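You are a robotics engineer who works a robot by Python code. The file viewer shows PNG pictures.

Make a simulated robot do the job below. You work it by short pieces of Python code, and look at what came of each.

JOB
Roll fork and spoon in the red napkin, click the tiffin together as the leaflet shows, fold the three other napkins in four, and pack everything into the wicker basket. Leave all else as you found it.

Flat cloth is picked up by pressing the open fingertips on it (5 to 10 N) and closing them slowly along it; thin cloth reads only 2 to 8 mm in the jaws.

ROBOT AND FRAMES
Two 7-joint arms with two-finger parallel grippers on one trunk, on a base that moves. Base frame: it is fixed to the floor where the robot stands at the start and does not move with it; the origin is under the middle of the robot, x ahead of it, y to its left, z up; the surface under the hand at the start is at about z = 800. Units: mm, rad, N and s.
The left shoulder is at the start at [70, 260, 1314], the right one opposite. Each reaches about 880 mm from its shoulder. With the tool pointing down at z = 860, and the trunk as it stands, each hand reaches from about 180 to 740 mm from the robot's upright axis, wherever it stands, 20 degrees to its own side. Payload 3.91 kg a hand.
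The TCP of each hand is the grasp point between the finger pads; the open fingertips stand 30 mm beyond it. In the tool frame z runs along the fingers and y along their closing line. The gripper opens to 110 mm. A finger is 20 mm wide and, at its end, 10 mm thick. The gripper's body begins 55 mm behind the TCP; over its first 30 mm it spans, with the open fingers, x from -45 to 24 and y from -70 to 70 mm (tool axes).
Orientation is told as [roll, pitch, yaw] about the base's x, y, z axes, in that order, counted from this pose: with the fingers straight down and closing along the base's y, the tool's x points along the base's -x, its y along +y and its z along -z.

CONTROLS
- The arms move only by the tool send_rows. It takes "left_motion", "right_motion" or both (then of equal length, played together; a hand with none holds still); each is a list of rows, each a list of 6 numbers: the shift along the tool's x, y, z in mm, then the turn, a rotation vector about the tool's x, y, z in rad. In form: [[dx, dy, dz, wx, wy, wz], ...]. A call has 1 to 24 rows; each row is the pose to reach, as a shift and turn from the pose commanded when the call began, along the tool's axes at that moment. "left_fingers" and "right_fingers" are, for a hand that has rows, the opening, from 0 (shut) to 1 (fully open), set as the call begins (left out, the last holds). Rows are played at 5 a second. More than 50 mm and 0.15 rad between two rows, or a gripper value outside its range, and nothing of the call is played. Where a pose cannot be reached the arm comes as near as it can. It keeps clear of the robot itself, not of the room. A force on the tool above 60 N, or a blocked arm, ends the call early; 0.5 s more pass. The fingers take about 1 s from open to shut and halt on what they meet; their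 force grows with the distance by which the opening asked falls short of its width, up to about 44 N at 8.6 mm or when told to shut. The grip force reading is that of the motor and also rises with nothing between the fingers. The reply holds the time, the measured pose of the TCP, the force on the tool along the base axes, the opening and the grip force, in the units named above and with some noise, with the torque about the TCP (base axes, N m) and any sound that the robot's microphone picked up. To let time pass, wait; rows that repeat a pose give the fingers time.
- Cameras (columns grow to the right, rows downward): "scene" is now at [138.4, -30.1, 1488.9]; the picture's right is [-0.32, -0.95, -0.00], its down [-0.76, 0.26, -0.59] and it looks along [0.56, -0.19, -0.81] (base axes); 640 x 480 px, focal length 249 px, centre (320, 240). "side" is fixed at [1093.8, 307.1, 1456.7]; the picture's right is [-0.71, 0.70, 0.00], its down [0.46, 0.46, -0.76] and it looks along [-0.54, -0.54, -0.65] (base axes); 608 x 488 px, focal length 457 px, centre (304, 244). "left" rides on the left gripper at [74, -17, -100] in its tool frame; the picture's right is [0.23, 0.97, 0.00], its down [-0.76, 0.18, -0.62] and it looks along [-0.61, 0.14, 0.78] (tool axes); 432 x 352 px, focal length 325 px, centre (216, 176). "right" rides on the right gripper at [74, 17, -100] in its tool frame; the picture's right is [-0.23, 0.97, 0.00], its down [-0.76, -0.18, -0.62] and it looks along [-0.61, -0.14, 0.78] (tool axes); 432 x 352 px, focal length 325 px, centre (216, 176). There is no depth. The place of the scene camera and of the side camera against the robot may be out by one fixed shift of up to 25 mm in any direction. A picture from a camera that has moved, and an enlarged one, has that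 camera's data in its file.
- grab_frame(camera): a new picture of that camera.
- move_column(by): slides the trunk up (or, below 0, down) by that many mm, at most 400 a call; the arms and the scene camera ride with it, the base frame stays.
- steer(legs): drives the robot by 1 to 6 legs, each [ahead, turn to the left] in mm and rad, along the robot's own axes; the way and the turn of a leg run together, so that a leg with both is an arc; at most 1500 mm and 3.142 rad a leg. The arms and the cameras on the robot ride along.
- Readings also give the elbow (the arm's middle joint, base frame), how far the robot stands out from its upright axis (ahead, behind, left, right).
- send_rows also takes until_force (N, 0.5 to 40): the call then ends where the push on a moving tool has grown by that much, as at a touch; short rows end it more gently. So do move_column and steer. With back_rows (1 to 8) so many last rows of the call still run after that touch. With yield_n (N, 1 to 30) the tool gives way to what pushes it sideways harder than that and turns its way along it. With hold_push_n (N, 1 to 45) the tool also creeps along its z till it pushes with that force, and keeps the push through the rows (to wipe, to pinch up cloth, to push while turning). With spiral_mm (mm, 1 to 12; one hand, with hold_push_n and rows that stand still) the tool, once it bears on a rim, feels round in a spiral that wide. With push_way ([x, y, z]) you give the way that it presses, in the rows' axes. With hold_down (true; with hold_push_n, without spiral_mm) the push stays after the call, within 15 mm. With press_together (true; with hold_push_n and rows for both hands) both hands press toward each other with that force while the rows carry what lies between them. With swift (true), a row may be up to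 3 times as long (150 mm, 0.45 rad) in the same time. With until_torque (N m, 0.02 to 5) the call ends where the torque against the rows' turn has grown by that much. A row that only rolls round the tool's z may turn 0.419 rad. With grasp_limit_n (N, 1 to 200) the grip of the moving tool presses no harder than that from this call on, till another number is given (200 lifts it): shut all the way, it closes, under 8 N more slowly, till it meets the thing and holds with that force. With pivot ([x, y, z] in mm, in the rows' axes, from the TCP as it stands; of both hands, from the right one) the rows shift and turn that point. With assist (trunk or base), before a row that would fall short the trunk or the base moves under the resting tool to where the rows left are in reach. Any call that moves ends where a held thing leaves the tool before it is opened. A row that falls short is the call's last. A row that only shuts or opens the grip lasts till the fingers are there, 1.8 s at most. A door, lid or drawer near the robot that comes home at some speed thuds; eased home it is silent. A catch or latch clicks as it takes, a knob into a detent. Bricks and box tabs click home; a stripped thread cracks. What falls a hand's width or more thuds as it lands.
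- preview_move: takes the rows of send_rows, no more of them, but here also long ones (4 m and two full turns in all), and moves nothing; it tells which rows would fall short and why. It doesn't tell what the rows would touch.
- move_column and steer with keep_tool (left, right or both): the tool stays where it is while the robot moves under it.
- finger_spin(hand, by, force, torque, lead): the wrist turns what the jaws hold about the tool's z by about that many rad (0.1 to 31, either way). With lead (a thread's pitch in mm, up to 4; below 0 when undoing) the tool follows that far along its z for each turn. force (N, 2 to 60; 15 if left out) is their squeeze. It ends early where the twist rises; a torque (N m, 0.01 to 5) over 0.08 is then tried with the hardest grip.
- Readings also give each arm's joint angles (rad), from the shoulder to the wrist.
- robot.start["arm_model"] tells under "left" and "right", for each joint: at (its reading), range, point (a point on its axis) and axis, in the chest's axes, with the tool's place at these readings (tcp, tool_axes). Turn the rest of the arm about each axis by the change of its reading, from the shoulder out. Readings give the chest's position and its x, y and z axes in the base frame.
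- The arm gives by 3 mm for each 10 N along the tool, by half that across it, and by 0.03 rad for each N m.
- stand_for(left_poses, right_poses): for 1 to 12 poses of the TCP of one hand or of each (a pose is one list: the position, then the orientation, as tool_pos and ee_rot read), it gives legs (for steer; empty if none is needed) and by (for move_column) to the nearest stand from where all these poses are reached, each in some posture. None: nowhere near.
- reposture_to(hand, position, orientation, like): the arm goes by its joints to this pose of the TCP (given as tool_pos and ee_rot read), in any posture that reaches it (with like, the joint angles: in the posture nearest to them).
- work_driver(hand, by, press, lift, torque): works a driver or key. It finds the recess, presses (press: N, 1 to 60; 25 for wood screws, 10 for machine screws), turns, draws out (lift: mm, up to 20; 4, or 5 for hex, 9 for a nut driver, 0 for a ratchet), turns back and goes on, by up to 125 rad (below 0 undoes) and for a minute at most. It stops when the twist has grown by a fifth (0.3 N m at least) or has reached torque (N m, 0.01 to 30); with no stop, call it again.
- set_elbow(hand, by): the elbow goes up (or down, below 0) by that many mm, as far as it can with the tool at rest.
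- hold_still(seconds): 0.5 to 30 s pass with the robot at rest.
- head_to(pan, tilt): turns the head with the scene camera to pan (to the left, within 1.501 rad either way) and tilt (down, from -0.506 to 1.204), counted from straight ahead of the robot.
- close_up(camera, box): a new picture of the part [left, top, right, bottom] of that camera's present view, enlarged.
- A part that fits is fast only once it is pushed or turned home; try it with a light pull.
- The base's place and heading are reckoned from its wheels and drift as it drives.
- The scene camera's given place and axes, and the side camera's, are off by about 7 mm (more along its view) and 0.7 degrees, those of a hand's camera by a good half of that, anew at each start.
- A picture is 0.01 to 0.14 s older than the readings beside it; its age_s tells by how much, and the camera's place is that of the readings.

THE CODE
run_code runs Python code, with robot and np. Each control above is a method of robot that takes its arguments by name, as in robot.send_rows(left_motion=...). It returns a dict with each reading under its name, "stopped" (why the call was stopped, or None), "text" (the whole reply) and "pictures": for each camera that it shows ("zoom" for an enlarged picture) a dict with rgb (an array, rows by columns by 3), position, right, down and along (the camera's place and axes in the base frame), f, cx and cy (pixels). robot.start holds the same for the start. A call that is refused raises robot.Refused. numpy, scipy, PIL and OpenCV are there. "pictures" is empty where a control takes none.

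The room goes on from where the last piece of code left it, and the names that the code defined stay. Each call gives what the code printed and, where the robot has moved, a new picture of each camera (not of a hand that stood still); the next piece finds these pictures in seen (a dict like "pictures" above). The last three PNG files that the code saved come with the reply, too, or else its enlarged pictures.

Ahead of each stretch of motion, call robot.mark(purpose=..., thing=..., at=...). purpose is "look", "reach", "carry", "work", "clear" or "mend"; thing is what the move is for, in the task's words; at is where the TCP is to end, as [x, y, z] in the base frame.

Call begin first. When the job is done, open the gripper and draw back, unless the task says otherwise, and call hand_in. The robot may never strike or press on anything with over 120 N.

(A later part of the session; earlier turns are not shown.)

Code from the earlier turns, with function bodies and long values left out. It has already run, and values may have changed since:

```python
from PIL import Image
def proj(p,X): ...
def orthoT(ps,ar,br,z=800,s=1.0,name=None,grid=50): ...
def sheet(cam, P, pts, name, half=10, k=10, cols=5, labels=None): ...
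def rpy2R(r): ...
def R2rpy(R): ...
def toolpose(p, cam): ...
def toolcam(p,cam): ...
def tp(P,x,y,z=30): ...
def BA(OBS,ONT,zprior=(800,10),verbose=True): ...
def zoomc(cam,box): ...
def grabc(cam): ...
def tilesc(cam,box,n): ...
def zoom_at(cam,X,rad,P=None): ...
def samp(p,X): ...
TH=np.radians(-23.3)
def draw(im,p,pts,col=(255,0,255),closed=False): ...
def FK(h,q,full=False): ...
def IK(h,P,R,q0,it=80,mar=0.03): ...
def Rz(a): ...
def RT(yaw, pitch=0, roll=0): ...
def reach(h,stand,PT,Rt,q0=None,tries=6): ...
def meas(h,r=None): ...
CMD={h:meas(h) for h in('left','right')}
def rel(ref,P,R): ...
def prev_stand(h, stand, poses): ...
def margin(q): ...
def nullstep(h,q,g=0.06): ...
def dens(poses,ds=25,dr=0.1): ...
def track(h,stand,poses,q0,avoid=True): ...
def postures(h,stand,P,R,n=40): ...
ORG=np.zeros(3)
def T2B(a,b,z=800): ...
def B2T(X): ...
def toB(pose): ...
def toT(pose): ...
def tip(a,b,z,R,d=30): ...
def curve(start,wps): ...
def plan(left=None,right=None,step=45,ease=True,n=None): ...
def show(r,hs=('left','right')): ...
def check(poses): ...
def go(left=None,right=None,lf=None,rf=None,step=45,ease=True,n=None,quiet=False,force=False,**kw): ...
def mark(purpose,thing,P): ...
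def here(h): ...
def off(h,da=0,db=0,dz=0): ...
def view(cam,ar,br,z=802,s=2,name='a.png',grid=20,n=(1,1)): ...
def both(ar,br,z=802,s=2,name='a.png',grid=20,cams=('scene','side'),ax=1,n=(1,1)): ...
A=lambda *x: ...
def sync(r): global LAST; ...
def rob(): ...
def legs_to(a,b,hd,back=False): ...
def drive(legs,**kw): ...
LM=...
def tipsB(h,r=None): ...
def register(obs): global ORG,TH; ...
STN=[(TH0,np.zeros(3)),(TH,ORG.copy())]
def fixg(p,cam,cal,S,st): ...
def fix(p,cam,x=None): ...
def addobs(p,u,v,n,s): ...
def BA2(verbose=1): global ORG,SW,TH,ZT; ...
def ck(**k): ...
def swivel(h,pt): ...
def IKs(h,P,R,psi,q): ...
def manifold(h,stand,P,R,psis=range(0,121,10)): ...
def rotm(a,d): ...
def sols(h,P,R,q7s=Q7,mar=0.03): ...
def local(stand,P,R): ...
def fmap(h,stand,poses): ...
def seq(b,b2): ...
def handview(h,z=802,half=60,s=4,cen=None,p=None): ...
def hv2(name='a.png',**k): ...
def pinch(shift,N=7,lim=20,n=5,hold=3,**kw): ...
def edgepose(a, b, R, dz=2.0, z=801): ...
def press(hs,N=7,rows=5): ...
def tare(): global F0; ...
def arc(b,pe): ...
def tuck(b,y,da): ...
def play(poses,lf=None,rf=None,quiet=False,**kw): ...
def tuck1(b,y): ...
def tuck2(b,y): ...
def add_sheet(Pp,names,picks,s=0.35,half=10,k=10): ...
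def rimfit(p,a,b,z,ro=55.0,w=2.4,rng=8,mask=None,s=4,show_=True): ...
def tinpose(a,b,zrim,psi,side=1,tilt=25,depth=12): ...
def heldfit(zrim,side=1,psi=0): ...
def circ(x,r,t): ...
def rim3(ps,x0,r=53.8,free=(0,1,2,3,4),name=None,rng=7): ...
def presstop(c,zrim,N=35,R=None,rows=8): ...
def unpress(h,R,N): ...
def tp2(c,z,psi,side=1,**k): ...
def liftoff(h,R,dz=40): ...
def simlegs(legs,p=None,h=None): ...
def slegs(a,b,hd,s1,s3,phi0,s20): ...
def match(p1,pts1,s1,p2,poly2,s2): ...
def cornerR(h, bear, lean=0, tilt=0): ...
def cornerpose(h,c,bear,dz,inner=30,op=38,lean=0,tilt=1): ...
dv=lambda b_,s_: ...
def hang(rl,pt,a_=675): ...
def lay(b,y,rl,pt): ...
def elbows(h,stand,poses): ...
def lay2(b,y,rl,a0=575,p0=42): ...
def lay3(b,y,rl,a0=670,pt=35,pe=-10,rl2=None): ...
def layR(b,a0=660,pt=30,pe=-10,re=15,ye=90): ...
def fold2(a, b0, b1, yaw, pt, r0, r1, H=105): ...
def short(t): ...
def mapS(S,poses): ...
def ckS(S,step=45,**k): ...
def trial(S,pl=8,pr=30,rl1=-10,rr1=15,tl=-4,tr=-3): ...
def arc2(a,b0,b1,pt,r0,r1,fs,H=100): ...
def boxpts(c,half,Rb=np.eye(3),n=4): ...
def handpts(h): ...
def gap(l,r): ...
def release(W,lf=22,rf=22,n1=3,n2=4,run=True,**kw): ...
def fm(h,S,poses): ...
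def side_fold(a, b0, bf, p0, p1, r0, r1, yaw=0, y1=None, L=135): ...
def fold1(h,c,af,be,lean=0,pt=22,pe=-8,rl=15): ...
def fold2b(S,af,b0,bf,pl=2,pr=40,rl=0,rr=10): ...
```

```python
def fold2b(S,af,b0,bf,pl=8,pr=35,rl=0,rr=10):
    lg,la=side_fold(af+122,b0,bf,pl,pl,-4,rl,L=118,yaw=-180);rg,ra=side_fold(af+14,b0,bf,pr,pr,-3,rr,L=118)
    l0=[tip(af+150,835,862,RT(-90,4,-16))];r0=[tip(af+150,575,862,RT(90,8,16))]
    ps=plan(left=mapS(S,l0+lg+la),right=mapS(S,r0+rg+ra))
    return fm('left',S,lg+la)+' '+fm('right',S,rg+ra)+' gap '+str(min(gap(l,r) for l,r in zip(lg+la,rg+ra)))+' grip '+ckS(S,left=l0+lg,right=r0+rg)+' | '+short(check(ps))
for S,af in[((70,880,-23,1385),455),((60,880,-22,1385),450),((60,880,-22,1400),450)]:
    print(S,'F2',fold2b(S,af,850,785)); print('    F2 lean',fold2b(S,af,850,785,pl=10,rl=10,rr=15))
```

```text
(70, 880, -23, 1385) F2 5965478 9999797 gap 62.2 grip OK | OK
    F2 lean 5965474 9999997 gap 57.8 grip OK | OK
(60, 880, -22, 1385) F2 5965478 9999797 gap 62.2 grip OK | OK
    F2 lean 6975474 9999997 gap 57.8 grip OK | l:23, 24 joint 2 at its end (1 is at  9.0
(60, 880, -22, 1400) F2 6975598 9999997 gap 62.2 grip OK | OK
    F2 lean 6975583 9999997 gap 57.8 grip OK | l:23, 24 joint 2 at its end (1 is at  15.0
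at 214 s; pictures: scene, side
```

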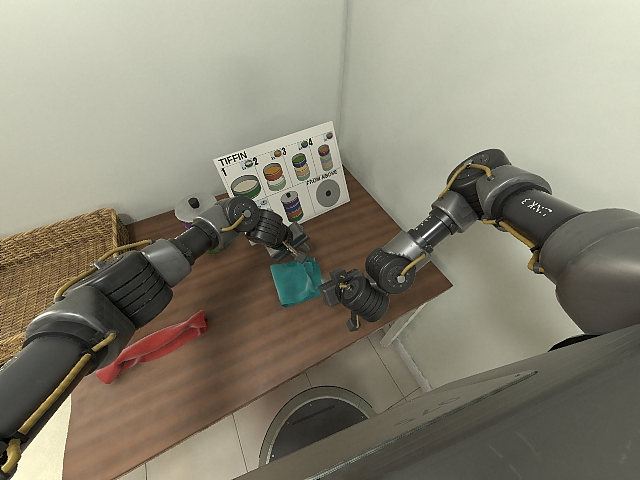

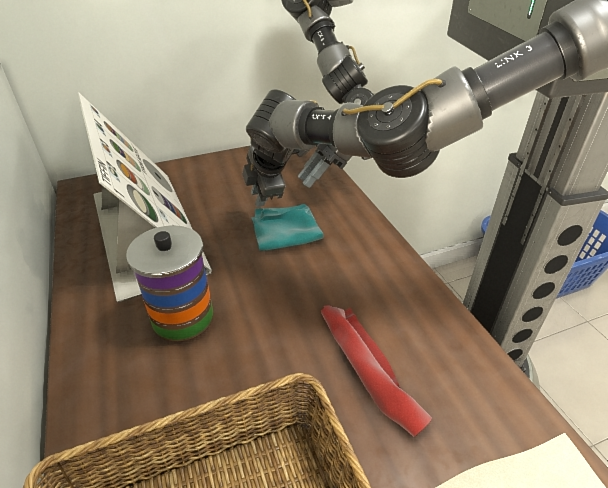

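```python
SW=(70,880,-23,1385)
lg,la=fold1('left',(394,858),455,836);rg,ra=fold1('right',(394,556),455,574,pe=-3,rl=20)
Lp=cornerpose('left',(394,858),-45,65);Rp=cornerpose('right',(394,556),45,65)
mark('reach','white napkin',Lp[0])
r=robot.move_column(by=30);sync(r)
Lw=[tip(560,30,900,RT(-55,5,-12))]+mapS(SW,[Lp]);Rw=[tip(530,-135,895,RT(70,20,0))]+mapS(SW,[Rp])
ps=plan(left=Lw,right=Rw);print(short(check(ps)),[gap(l,r) for l,r in zip(ps['left'],ps['right'])])
p,hd=rob();st=(p[0],p[1],hd,p[2]);print(st);elbows('right',st,[toT(x) for x in ps['right']]);fmap('right',st,[toT(x) for x in ps['right']]);fmap('left',st,[toT(x) for x in ps['left']])
```

```text
OK [55.2, 60.9, 69.5, 60.7, 55.9, 59.3, 64.0, 64.9, 68.6, 77.7, 94.4, 113.7, 124.8, 135.3, 144.8, 151.4, 158.0, 158.2, 155.5, 154.3, 154.2]
(np.float64(113.78493096909297), np.float64(74.09855714896896), np.float64(-8.636531796534554), np.float64(1384.3))
[ 521. -139.  923.] elbow b range (np.float64(-430.0), np.float64(-76.0))
[ 520. -138.  923.] elbow b range (np.float64(-433.0), np.float64(-68.0))
[ 520. -137.  923.] elbow b range (np.float64(-428.0), np.float64(-51.0))
[ 520. -136.  923.] elbow b range (np.float64(-420.0), np.float64(-55.0))
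[ 520. -136.  923.] elbow b range (np.float64(-413.0), np.float64(-57.0))
[ 520. -136.  923.] elbow b range (np.float64(-406.0), np.float64(-188.0))
[ 520. -135.  923.] elbow b range (np.float64(-398.0), np.float64(-159.0))
[ 520. -135.  923.] elbow b range (np.float64(-391.0), np.float64(-124.0))
[ 520. -135.  923.] elbow b range (np.float64(-380.0), np.float64(-112.0))
[ 520. -135.  923.] elbow b range (np.float64(-375.0), np.float64(-115.0))
[ 520. -135.  923.] elbow b range (np.float64(-381.0), np.float64(-90.0))
[ 519. -136.  922.] elbow b range (np.float64(-382.0), np.float64(-75.0))
[ 519. -137.  920.] elbow b range (np.float64(-387.0), np.float64(-92.0))
[ 518. -138.  918.] elbow b range (np.float64(-386.0), np.float64(-93.0))
[ 518. -139.  915.] elbow b range (np.float64(-388.0), np.float64(-78.0))
[ 517. -141.  912.] elbow b range (np.float64(-383.0), np.float64(-90.0))
[ 516. -143.  909.] elbow b range (np.float64(-384.0), np.float64(-85.0))
[ 516. -145.  905.] elbow b range (np.float64(-380.0), np.float64(-84.0))
[ 515. -147.  901.] elbow b range (np.float64(-375.0), np.float64(-85.0))
[ 514. -149.  897.] elbow b range (np.float64(-372.0), np.float64(-89.0))
[ 513. -150.  895.] elbow b range (np.float64(-365.0), np.float64(-101.0))
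                      -3        -2        -1        0         1         2         3
 521 -139  923 p  40 |                       dddddddddddddOOOOOOOOOOOOOOOOOOOOOOOO |
 520 -138  923 p  38 |                     dddddddddddddddddddOOOOOOOOOOOOOOOOOO   |
 520 -137  923 p  36 |                  ddddddddddddddddddddddddddOOOOOOOOOOOO     |
 520 -136  923 p  34 |               dddddddddddddddddddddddddddddddOOOOOOOOO      |
 520 -136  923 p  31 |           ddddddddddddddddddddddddddddddddddddOOOOOOO       |
 520 -136  923 p  29 |             ddddddddddddddddddddddddd       ddOOOOOO        |
 520 -135  923 p  26 |               dddddddddddddddddd             dOOOOO         |
 520 -135  923 p  24 |               dddddddddddddddd                OOOO          |
 520 -135  923 p  22 |               dddddddddddddd                 OOOO           |
 520 -135  923 p  20 |               dddddddddddd                   OOO            |
 520 -135  923 p  18 |             dddddddddddd                   OOOO             |
 519 -136  922 p  17 |           dddddddddddd                   OOOO               |
 519 -137  920 p  15 |         ddddddddddd                     OOO                 |
 518 -138  918 p  13 |        dddddddddd                     OOOO                  |
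 518 -139  915 p  11 |      ddddddddddd                     OOO                    |
 517 -141  912 p   9 |     dddddddddd                     OOOO                     |
 516 -143  909 p   7 |    dddddddddd                     OOOO                      |
 516 -145  905 p   5 |   dddddddddd                     OOO                        |
 515 -147  901 p   3 |  dddddddddd                    OOOO                         |
 514 -149  897 p   1 | dddddddddd                    OOOO                          |
 513 -150  895 p   1 | ddddddddd                     OOO                           |
                      -3        -2        -1        0         1         2         3
 652  -95  924 p   4 |                                        ddddddddddddddOOOOOO |
 641  -77  926 p   4 |                                       dddddddddddddddOOOOOO |
 630  -60  927 p   3 |                                       ddddddddddddddOOOOOOO |
 619  -43  928 p   3 |                                        dddddd  dddddOOOOOOO |
 608  -28  928 p   3 |                      dddddddddd                  ddOOOOOOOO |
 597  -13  929 p   3 |                   dddddddddddddd                 ddOOOOOOO  |
 586    2  929 p   3 |                   ddddddddddddd                   OOOOOOO   |
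 575   15  929 p   4 |                   ddddddddddddd                   OOOOOO    |
 565   28  929 p   4 |                   dddddddddddd                    OOOOO     |
 554   39  929 p   5 |                   ddddddddddd                    OOOOO      |
 544   51  929 p   4 |                   dddddddddd                     OOOO       |
 534   61  927 p   3 |                  ddddddddd                      OOOO        |
 523   71  925 p   2 |                  dddddddd                       OOO         |
 512   81  923 p   2 |                  ddddddd                       OOO          |
 501   90  920 p   1 |                 ddddddd                       OOO           |
 491   98  916 p   1 |                 dddddd                        OOO           |
 480  106  912 p   1 |                dddddd                        OOO            |
 469  113  908 p   1 |                ddddd                         OO             |
 458  120  903 p   1 |               dddddd                        OO              |
 447  125  898 p   1 |              dddddd                        OO               |
 442  128  895 p   1 |              dddddd                        OO               |
at 215 s; pictures: scene, right, left, side
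```

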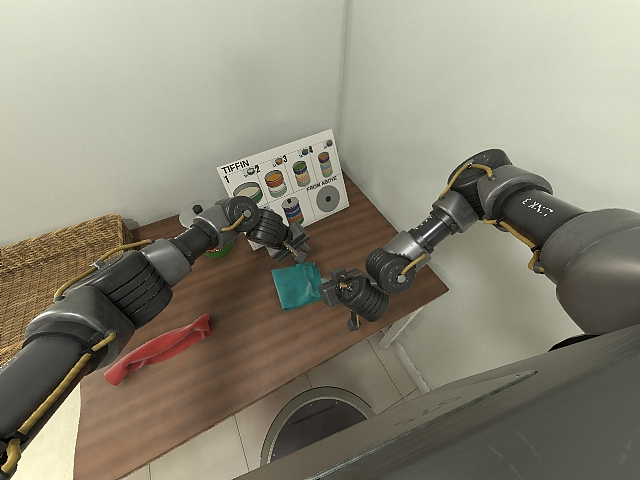

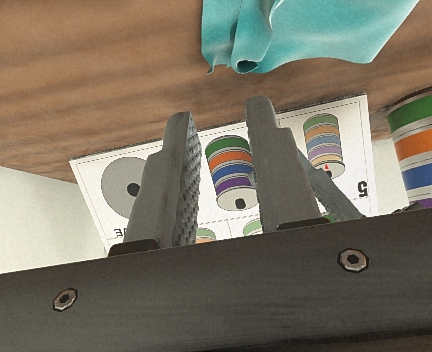

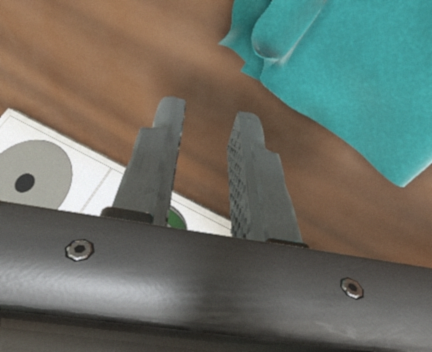

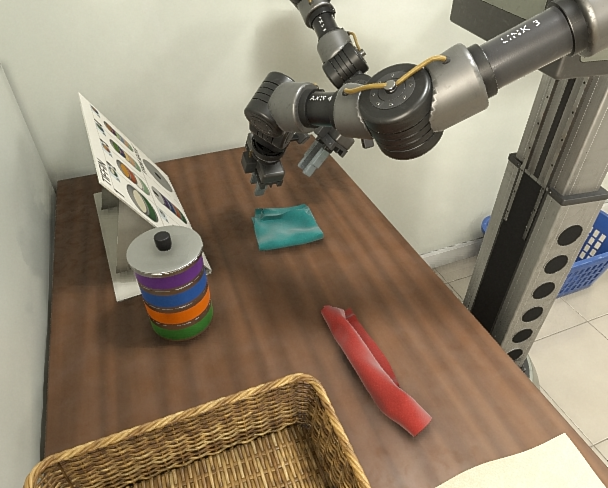

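```python
Lw=[tip(570,60,900,RT(-50,5,-12))]+mapS(SW,[Lp]);Rw=[tip(530,-130,895,RT(50,20,-8))]+mapS(SW,[Rp])
ps=plan(left=Lw,right=Rw);t=short(check(ps));g_=[gap(l,r) for l,r in zip(ps['left'],ps['right'])];print(t,min(g_))
elbows('right',st,[toT(x) for x in ps['right']][:8:2])
if t=='OK' and min(g_)>35:
    r=play(ps,lf=38,rf=38)
    legs=legs_to(70,880,-23);print(legs)
    r=drive(legs[:1])
    print([l for l in r['text'].split('\n') if l.startswith('stands')])
```

```text
OK 55.8
[ 521. -138.  923.] elbow b range (np.float64(-429.0), np.float64(-64.0))
[ 520. -132.  923.] elbow b range (np.float64(-391.0), np.float64(-56.0))
[ 520. -128.  923.] elbow b range (np.float64(-356.0), np.float64(-206.0))
[ 520. -126.  923.] elbow b range (np.float64(-333.0), np.float64(-156.0))
left T [441.4 127.3 894.8] zdir [0.02, -0.01, -1.0] open 37.6 grip 0.1 F [-0.3  0.3  0.4] q [1.21, 0.18, -2.05, 2.0, -1.21, -0.57, 1.42] elb [ 571.  311. 1237.]
right T [ 512.5 -150.1  895.1] zdir [0.01, 0.02, -1.0] open 37.8 grip 0.1 F [-0.4 -0.2 -0.3] q [1.31, 0.37, -2.03, 1.75, -1.04, -0.34, 0.16] elb [ 468. -355. 1276.]
t 219.4 chest z 1384.4 stopped None ["left joints allow a turn about the tool's z of: [4.538, -1.571]", "right joints allow a turn about the tool's z of: [2.967, -3.316]"]
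[[0, 1.774866089572238], [807.0663876361923, 0], [0, -2.0255559017282248]]
left T [-30.9 374.3 894.5] zdir [0.01, 0.02, -1.0] open 37.6 grip 0.0 F [-0.3 -0.1  0.1] q [1.21, 0.18, -2.05, 2.0, -1.21, -0.57, 1.42] elb [-243.  447. 1237.]
right T [215.5 521.7 895.3] zdir [-0.02, 0.0, -1.0] open 37.8 grip 0.1 F [ 0.2 -0.5 -0.2] q [1.31, 0.37, -2.03, 1.75, -1.04, -0.34, 0.16] elb [ 424.  537. 1276.]
t 224.2 chest z 1384.4 stopped None []
robot (array([ 112.9,   74.7, 1384.4]), np.float64(97.7665165378916))
['stands out: [520.0, 280.0, 380.0, 440.0]']
at 224 s; pictures: scene, right, left, side
```

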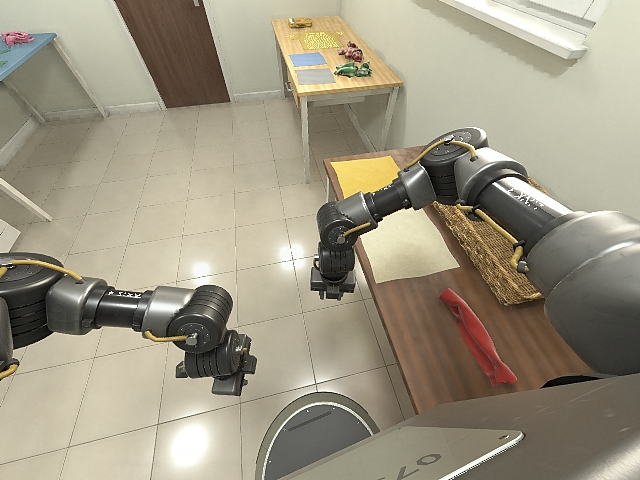

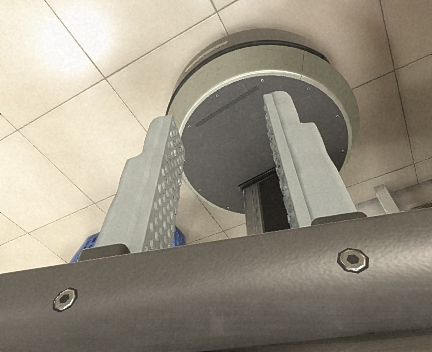

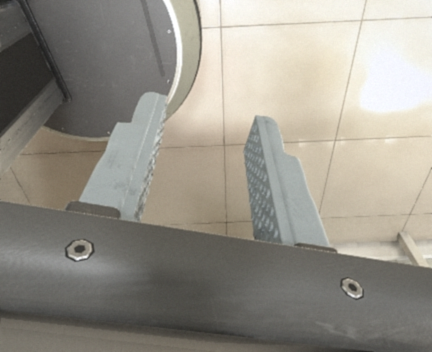

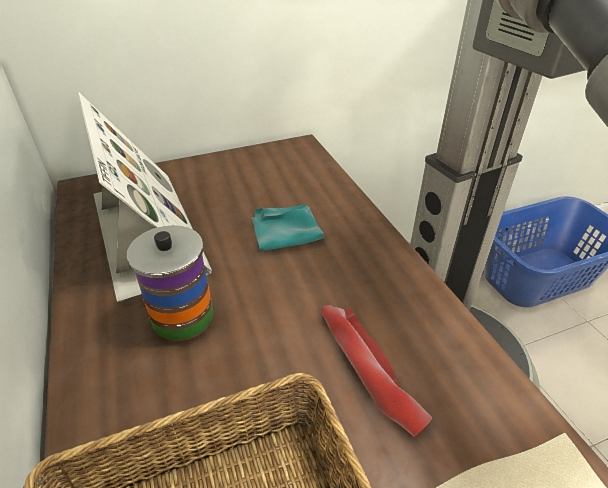

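```python
p,hd=rob();d=A(70,880)-p[:2];br=np.degrees(np.arctan2(d[1],d[0]));dl=np.radians(br-hd);s=np.linalg.norm(d)*dl/np.sin(dl)
r=robot.steer(legs=[[float(s),float(2*dl)],[0,float(np.radians(-23-(hd+2*np.degrees(dl)))/1.02)]]);sync(r);show(r);print(rob())
print(LM.keys())
```

```text
left T [398.4 860.9 894.7] zdir [0.02, -0.01, -1.0] open 37.6 grip 0.0 F [0.2 0.5 0.2] q [1.21, 0.18, -2.05, 2.0, -1.21, -0.57, 1.42] elb [ 557. 1021. 1237.]
right T [423.3 575.3 894.8] zdir [0.01, 0.01, -1.0] open 37.8 grip 0.0 F [-0.7  0.   0. ] q [1.3, 0.37, -2.03, 1.75, -1.04, -0.34, 0.16] elb [ 346.  381. 1276.]
t 232.8 chest z 1384.4 stopped None []
(array([  66.2,  862.6, 1384.4]), np.float64(-18.111816786577087))
dict_keys(['fork', 'knob', 'leaf', 'rFL', 'rFR', 'rNL', 'rNR', 'spoon', 'tNR', 'teal', 'wFR', 'wNR', 'leafTL', 'leafTR'])
at 233 s; pictures: scene, right, left, side
```

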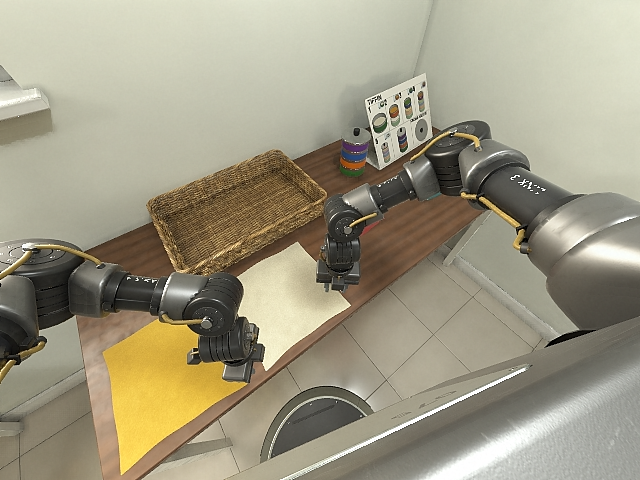

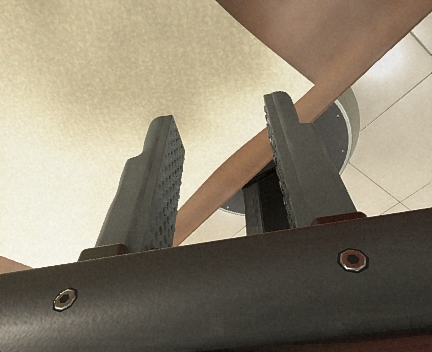

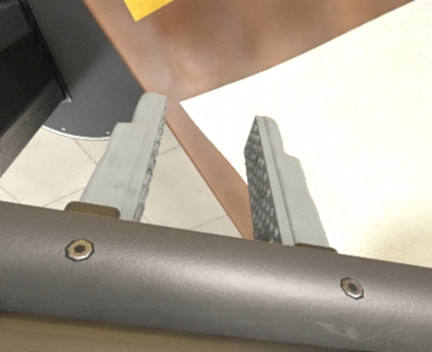

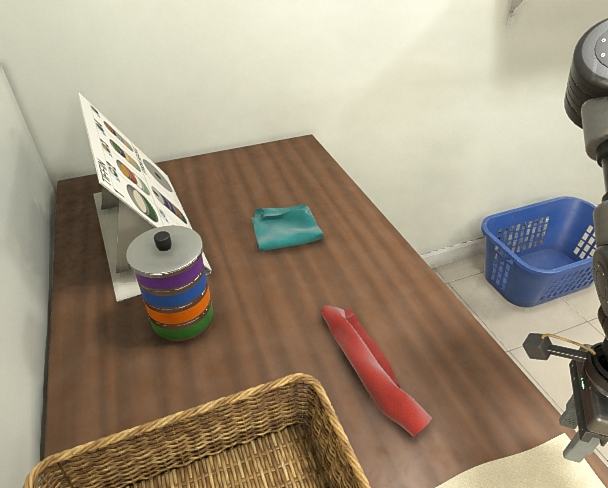

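```python
STW=SW;SW=np.zeros(3)
print(np.degrees(TH),ORG);BA2()
STN.append((TH,ORG.copy()));CUR=len(STN)-1
names=['wFR','wNR','leaf','leafTL','leafTR','tNR'];print({n:LM[n].round(1) for n in names})
Psc=grabc('scene');sheet('scene',Psc,[proj(Psc,T2B(*LM[n])) for n in names],'a.png',labels=names,cols=3)
```

```text
-24.505275096319252 [-5.1  4.2  0. ]
scene [ 2.3  0.1 17.5] [0.09, 0.35, 0.33]
side [ 0.3 -5.7  0.7] [0.46, 0.05, 0.39]
left [4.9 1.8 3.1] [0.37, -0.12, 0.1]
right [-3.1  0.7  6.9] [-0.04, -0.14, -0.08]
S [ 9.4 17.8 -1.2] z 799.8 TH -24.5 [-6.5  4.9  0. ]
[('scene', 0, 'teal', [0.6, -0.3]), ('right', 0, 'fix', [-0.7, -3.2]), ('right', 0, 'fix', [-1.0, 4.6]), ('left', 2, 'wFR', [-3.3, -0.6])]
{'wFR': array([698.1, 550.8, 801.4]), 'wNR': array([394.4, 555.8, 801.2]), 'leaf': array([805.4,  14.2, 805.9]), 'leafTL': array([ 955.6,   23.9, 1064.6]), 'leafTR': array([ 979.6, -393.1, 1065.9]), 'tNR': array([ 367.4, -497.3,  799.7])}
at 233 s; pictures: a.png
```

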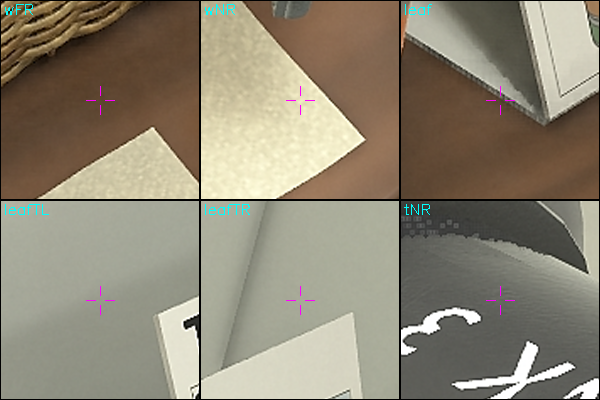

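```python
add_sheet(Psc,names,{'wFR':(153,127),'wNR':(365,140),'leaf':(548,121),'leafTL':(159,315),'leafTR':(353,313)})
BA2();BA2()
print(rob())
Psc=grabc('scene')
pts={'wNL':(267,371),'yNL':(122,474),'yFL':(103,353),'tFL':(73,316),'wNR':(352,307)}
sheet('scene',Psc,list(pts.values()),'a.png',labels=list(pts),cols=5)
both((340,760),(500,1260),s=1.3,name='b.png',cams=('scene',),n=(2,2))
hv2('c.png',half=60,z=801)
```

```text
scene [-0.7 -0.1 16.3] [0.12, 0.37, 0.34]
side [ 1.8 -5.4 -1.7] [0.45, 0.03, 0.42]
left [5.  1.8 3.1] [0.36, -0.14, 0.1]
right [-2.7  0.6  6.9] [-0.07, -0.28, -0.09]
S [ 8.8 15.3 -2.4] z 799.8 TH -24.67 [-29.4   7.9   0. ]
[('scene', 0, 'teal', [0.6, -0.3]), ('right', 0, 'fix', [-0.6, -3.1]), ('right', 0, 'fix', [-0.9, 4.6]), ('left', 2, 'wFR', [-2.7, -0.4])]
scene [-0.7 -0.1 16.3] [0.12, 0.37, 0.34]
side [ 1.8 -5.4 -1.7] [0.45, 0.03, 0.42]
left [5.  1.8 3.1] [0.36, -0.14, 0.1]
right [-2.7  0.6  6.9] [-0.07, -0.28, -0.09]
S [ 8.8 15.3 -2.4] z 799.8 TH -24.67 [-29.4   7.9   0. ]
[('scene', 0, 'teal', [0.6, -0.3]), ('right', 0, 'fix', [-0.6, -3.1]), ('right', 0, 'fix', [-0.9, 4.6]), ('left', 2, 'wFR', [-2.7, -0.4])]
(array([  87.4,  869.5, 1384.4]), np.float64(-17.948306139848796))
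at 233 s; pictures: a.png, b.png, c.png
```

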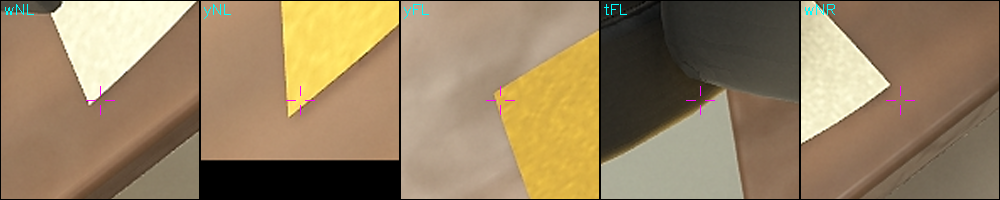

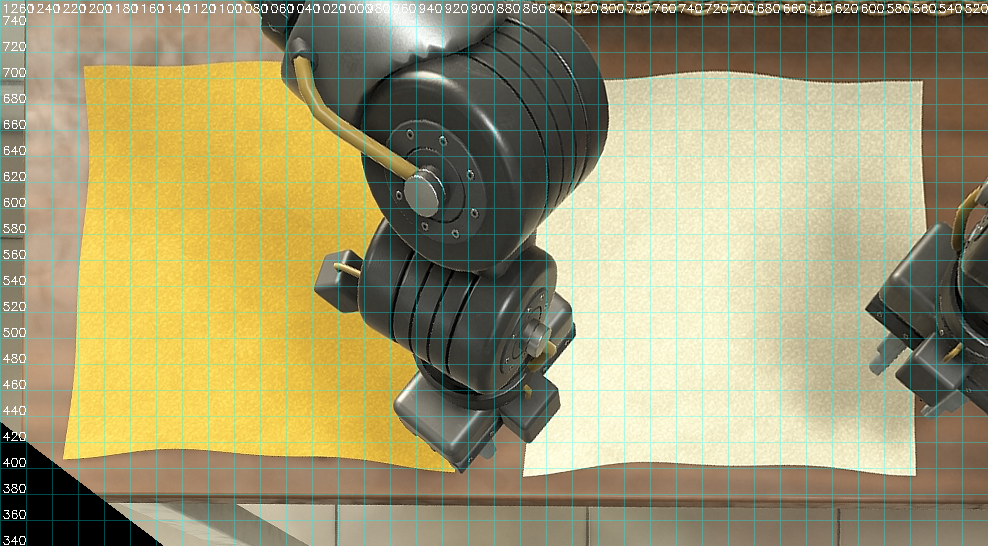

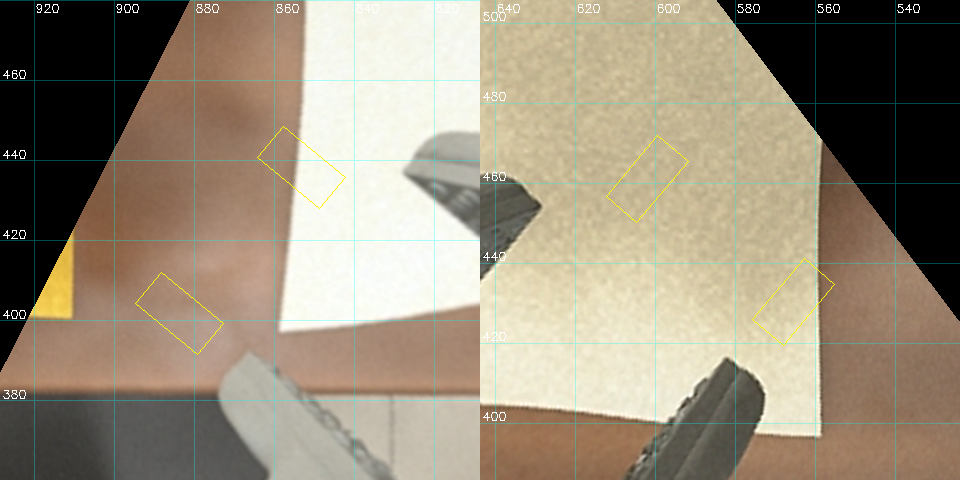

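```python
p,hd=rob();S=(p[0],p[1],hd,p[2])
for af in(460,475,490):
    lg,la=fold1('left',(396,858),af,836);rg,ra=fold1('right',(396,558),af,576,pe=-4,rl=20)
    print(af,'F1',fm('left',S,lg+la),fm('right',S,rg+ra),'grip',ckS(S,left=lg[1:],right=rg[1:]),'| all',ckS(S,left=lg[1:]+la,right=rg[1:]+ra))
    print('    F2',fold2b(S,af,850,790)); print('    F2 lean',fold2b(S,af,850,795,pl=10,rl=8,rr=15))
```

```text
460 F1 3552249 3553358 grip OK | all OK
    F2 5965478 9996597 gap 62.2 grip OK | OK
    F2 lean 6965475 9996697 gap 57.8 grip OK | l:24 the arm would meet the robot 21.0
475 F1 3552259 3553356 grip OK | all OK
    F2 6975588 9997697 gap 62.2 grip OK | OK
    F2 lean 6975474 9997697 gap 57.8 grip OK | l:23 the arm would meet the robot 4.0
490 F1 3552259 3553364 grip OK | all OK
    F2 6975585 9998698 gap 62.2 grip OK | OK
    F2 lean 6975583 9999897 gap 57.8 grip OK | l:23 joint 2 at its end (1 is at  10.0
at 233 s; pictures: scene, side
```

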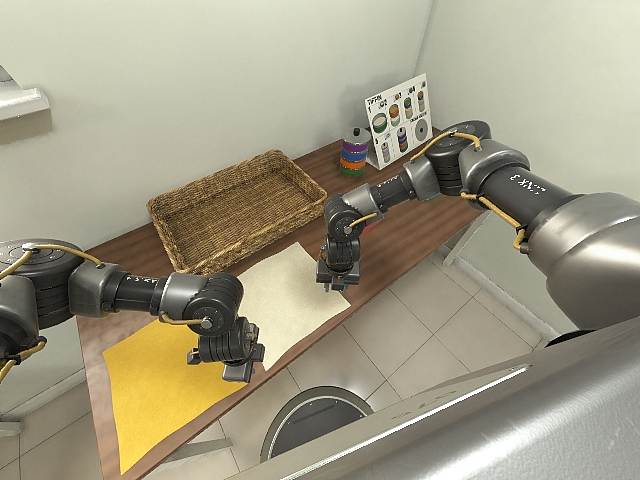

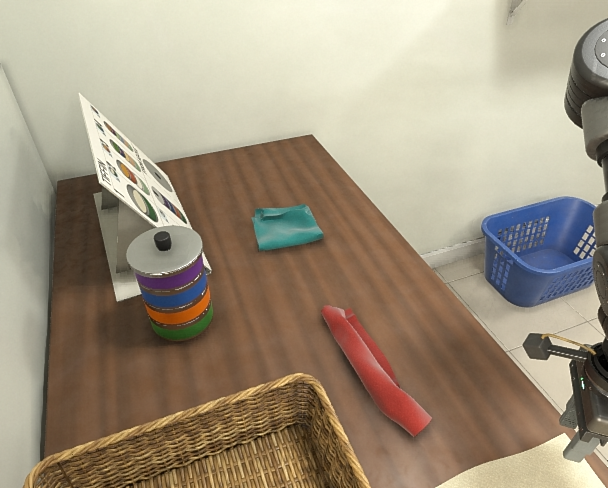

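```python
tare()
cL,cR=(396,858),(396,558)
Lw=[cornerpose('left',cL,-45,22),cornerpose('left',cL,-45,2)];Rw=[cornerpose('right',cR,45,22),cornerpose('right',cR,45,2)]
mark('reach','white napkin',Lw[-1][0])
r=go(left=Lw,right=Rw,step=25,quiet=True)
r,pw=press(['left','right'],7)
hv2('a.png',half=45,z=801)
```

```text
left T [403.8 851.  830.9] zdir [0.02, -0.02, -1.0] open 37.8 grip 0.6 F [1.6 0.6 6.6] q [1.07, 0.13, -2.09, 1.78, -1.08, -0.62, 1.16] elb [ 550. 1017. 1190.]
right T [403.9 566.4 830.8] zdir [0.02, 0.01, -1.0] open 37.6 grip 0.0 F [-0.9 -1.4  6.7] q [1.15, 0.44, -2.06, 1.7, -0.91, -0.46, 0.1] elb [ 336.  374. 1228.]
t 235.6 chest z 1384.5 stopped None ["left joints allow a turn about the tool's z of: [4.363, -1.92]", "right joints allow a turn about the tool's z of: [3.142, -3.316]"]
{'left': [-0.14, -0.11, 0.04], 'right': [0.08, -0.18, -0.02]}
at 236 s; pictures: scene, right, left, side, a.png
```

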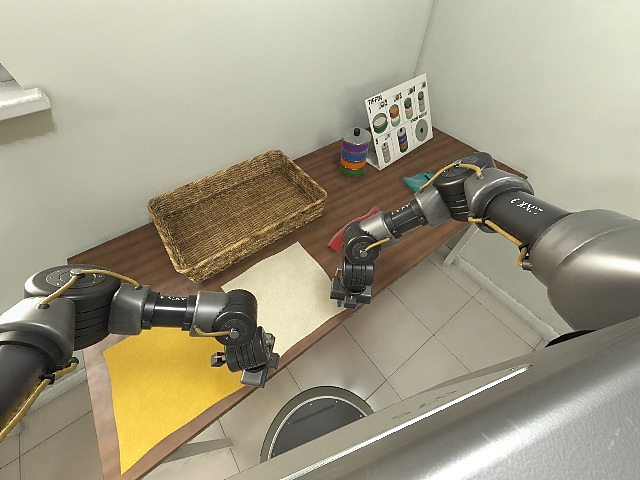

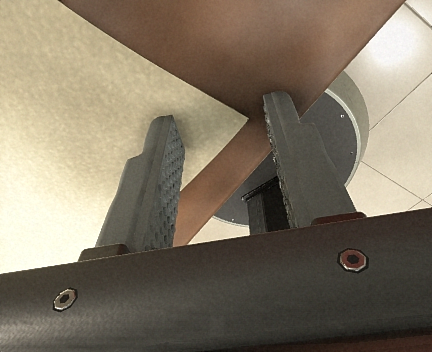

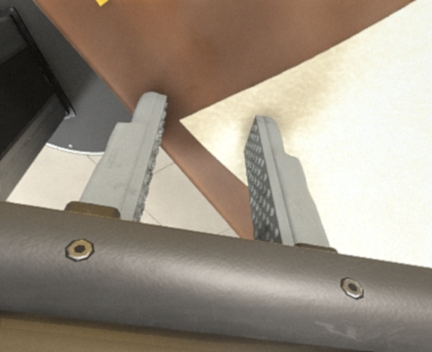

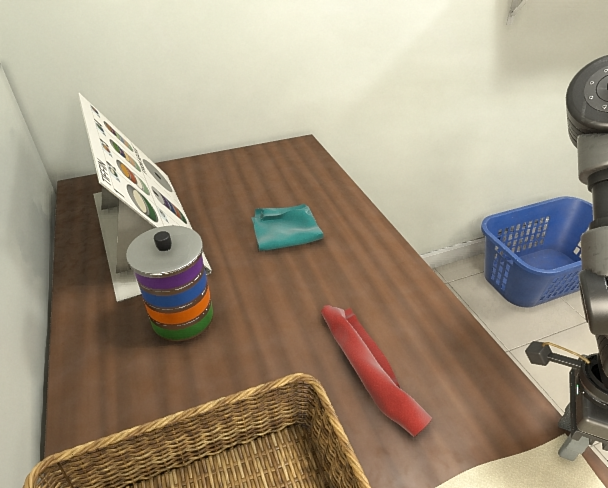

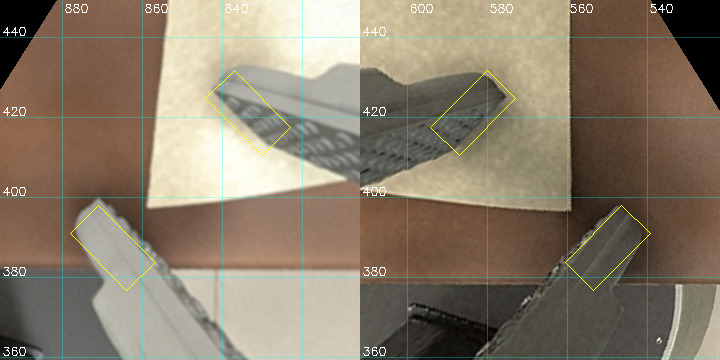

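```python
mark('work','white napkin',off('left',12.7,-12.7)[0])
r=pinch({'left':(12.7,-12.7),'right':(12.7,12.7)},7,lim=20,n=6,hold=3,push_way=[0,0,1])
Image.fromarray(np.hstack([zoomc('left',[120,20,320,183])['rgb'],zoomc('right',[120,20,320,183])['rgb']])).resize((1296,528)).save('a.png')
```

```text
left T [416.  837.9 831.3] zdir [0.02, -0.02, -1.0] open 1.6 grip 22.1 F [-0.8  0.6  5.6] q [1.08, 0.12, -2.07, 1.73, -1.08, -0.58, 1.12] elb [ 551. 1011. 1194.]
right T [416.7 580.1 831.2] zdir [0.01, 0.01, -1.0] open 1.8 grip 22.7 F [0.6 0.8 7.8] q [1.15, 0.39, -2.05, 1.66, -0.94, -0.44, 0.12] elb [ 346.  389. 1226.]
t 238.1 chest z 1384.4 stopped None ["left joints allow a turn about the tool's z of: [4.363, -2.094]", "right joints allow a turn about the tool's z of: [3.142, -3.316]"]
at 238 s; pictures: scene, right, left, side, a.png
```

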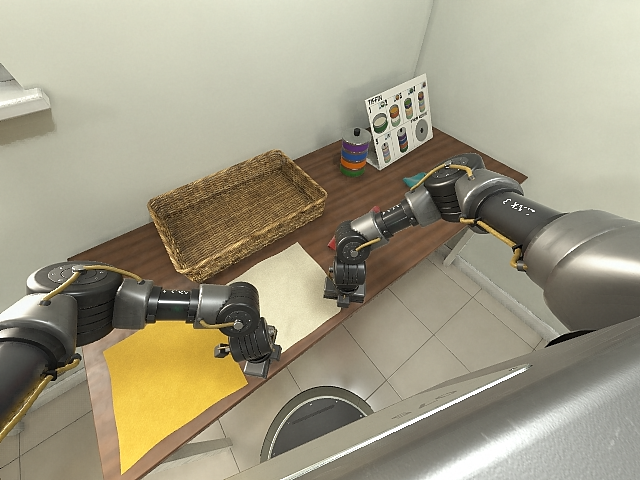

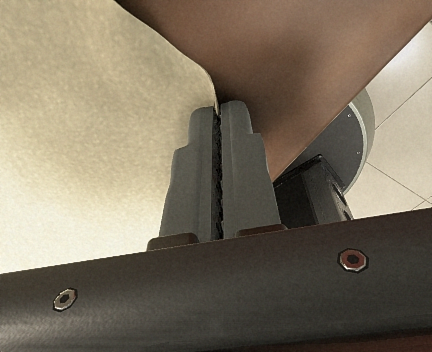

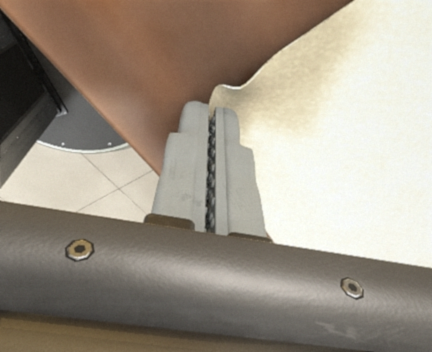

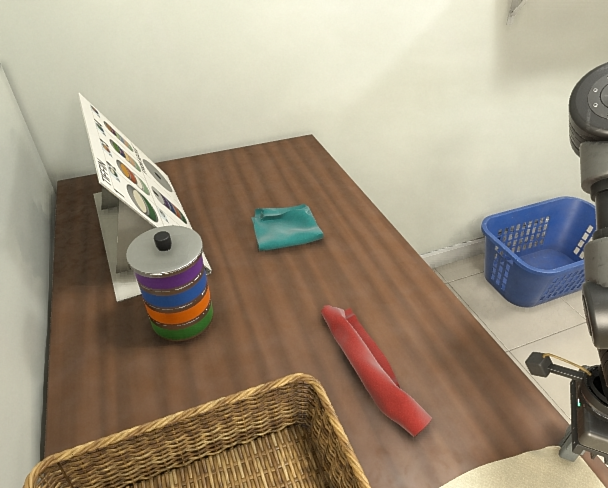

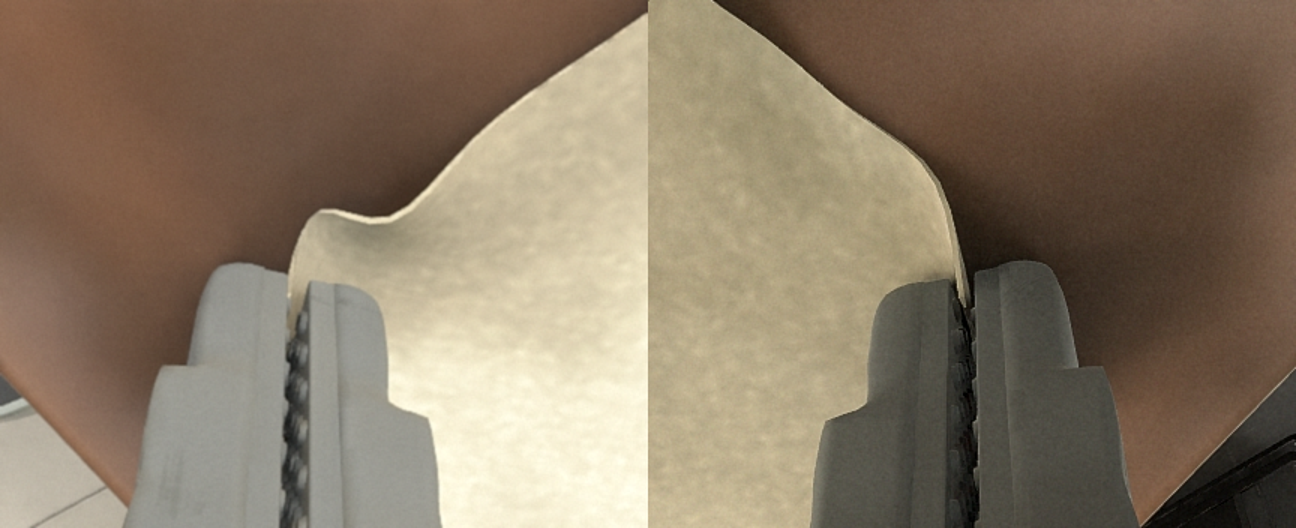

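```python
def arc1(h,a0,b0,be,af,pt=22,rl=18):
    s=-1 if h=='left' else 1;y=90*s
    return [tip(a0+2,b0,840,Rz(np.radians(36*s))@RT(y,6,0)),tip(a0+.35*(af-a0),b0+.4*(be-b0),905,Rz(np.radians(15*s))@RT(y,pt*.8,rl*s*.3)),tip(af+8,be,932,RT(y,pt,rl*s*.6)),tip(af+78,be,884,RT(y,pt*.35,rl*s))]
for h,be in(('left',-45),('right',45)): CMD[h]=(meas(h)[0],Rz(TH)@cornerR(h,be,0,1))
Lw=arc1('left',416.5,837.5,837,465);Rw=arc1('right',417,580,576,465)
print(ck(left=Lw+[tip(607,837,811,RT(-90,-8,-18))],right=Rw+[tip(607,575,811,RT(90,-4,20))],step=28))
mark('work','white napkin',Lw[-1][0])
r=go(left=Lw,right=Rw,step=28)
both((380,760),(500,920),s=2,name='a.png',cams=('scene',),n=(1,1))
hv2('b.png',half=90,z=801,s=3)
```

```text
every row is in reach
left T [539.4 847.2 910.1] zdir [0.13, -0.31, -0.94] open 1.6 grip 23.0 F [-0.3 -0.6  0.2] q [1.31, 0.43, -2.11, 1.9, -0.67, -0.58, 1.58] elb [ 598. 1120. 1280.]
right T [538.2 565.7 910.1] zdir [0.14, 0.3, -0.94] open 1.6 grip 22.3 F [-0.4  0.4  0.1] q [1.22, 0.5, -1.79, 1.48, -0.86, -0.1, 0.61] elb [ 335.  355. 1260.]
t 241.7 chest z 1385.0 stopped None ["left joints allow a turn about the tool's z of: [4.712, -1.571]", "right joints allow a turn about the tool's z of: [2.618, -4.014]"]
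at 242 s; pictures: scene, right, left, side, a.png, b.png
```

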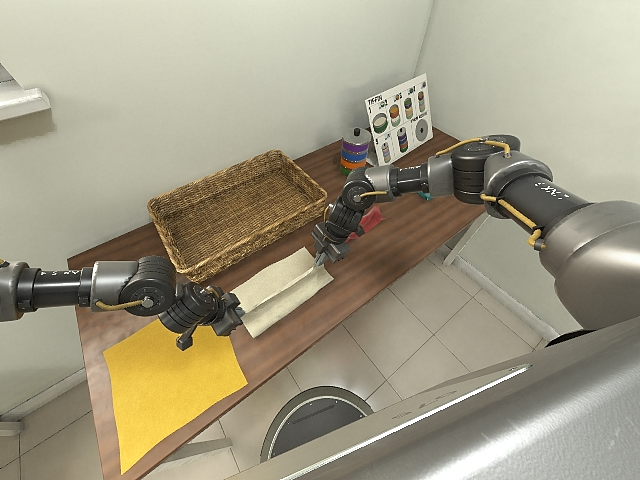

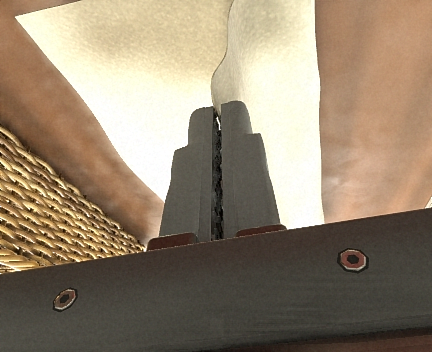

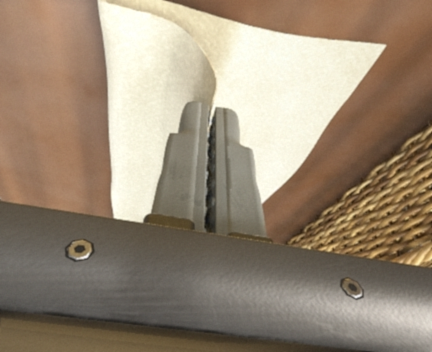

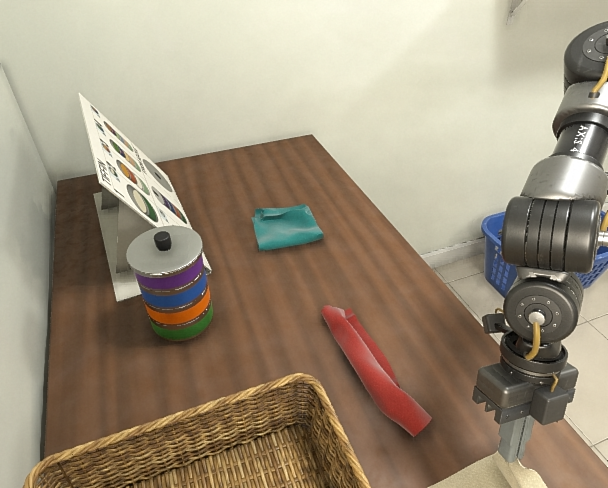

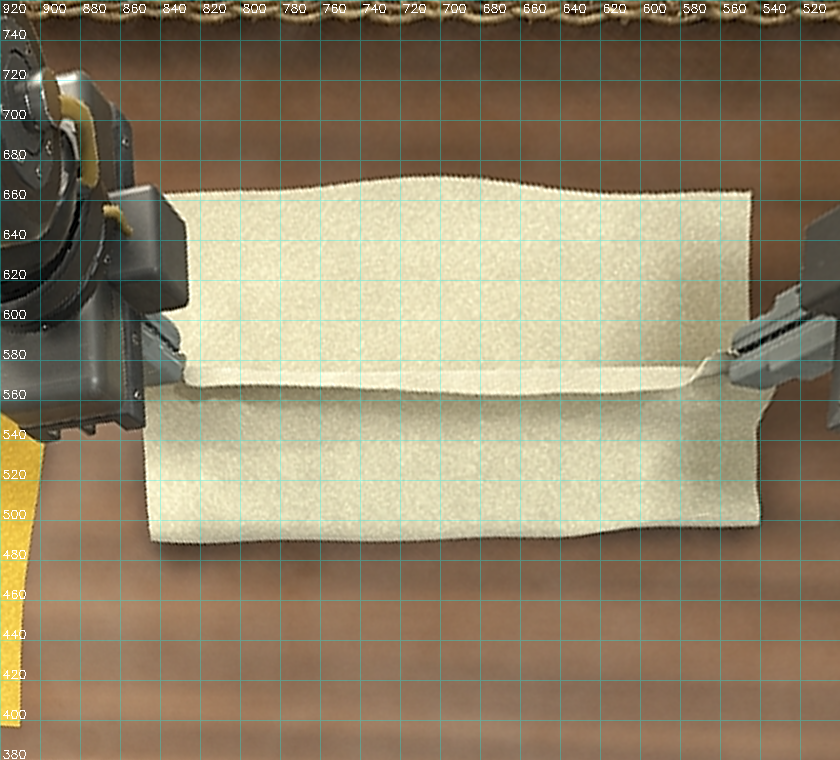

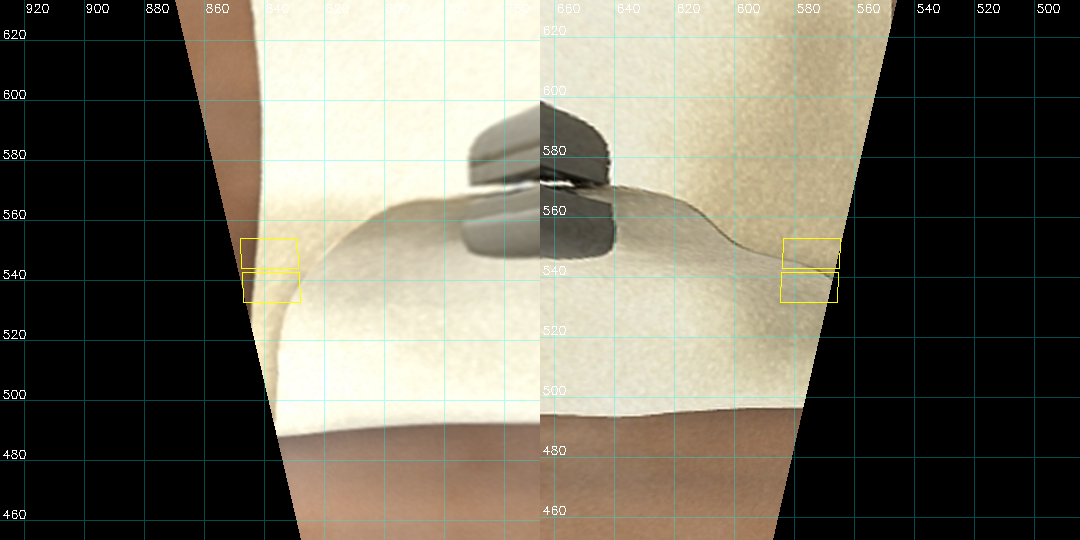

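```python
both((660,1160),(330,990),z=903,s=1.6,name='a.png',cams=('scene',),n=(2,2))
both((660,1160),(330,700),z=903,s=1.6,name='b.png',cams=('side',),n=(2,2))
```

```text
at 242 s; pictures: a.png, b.png
```

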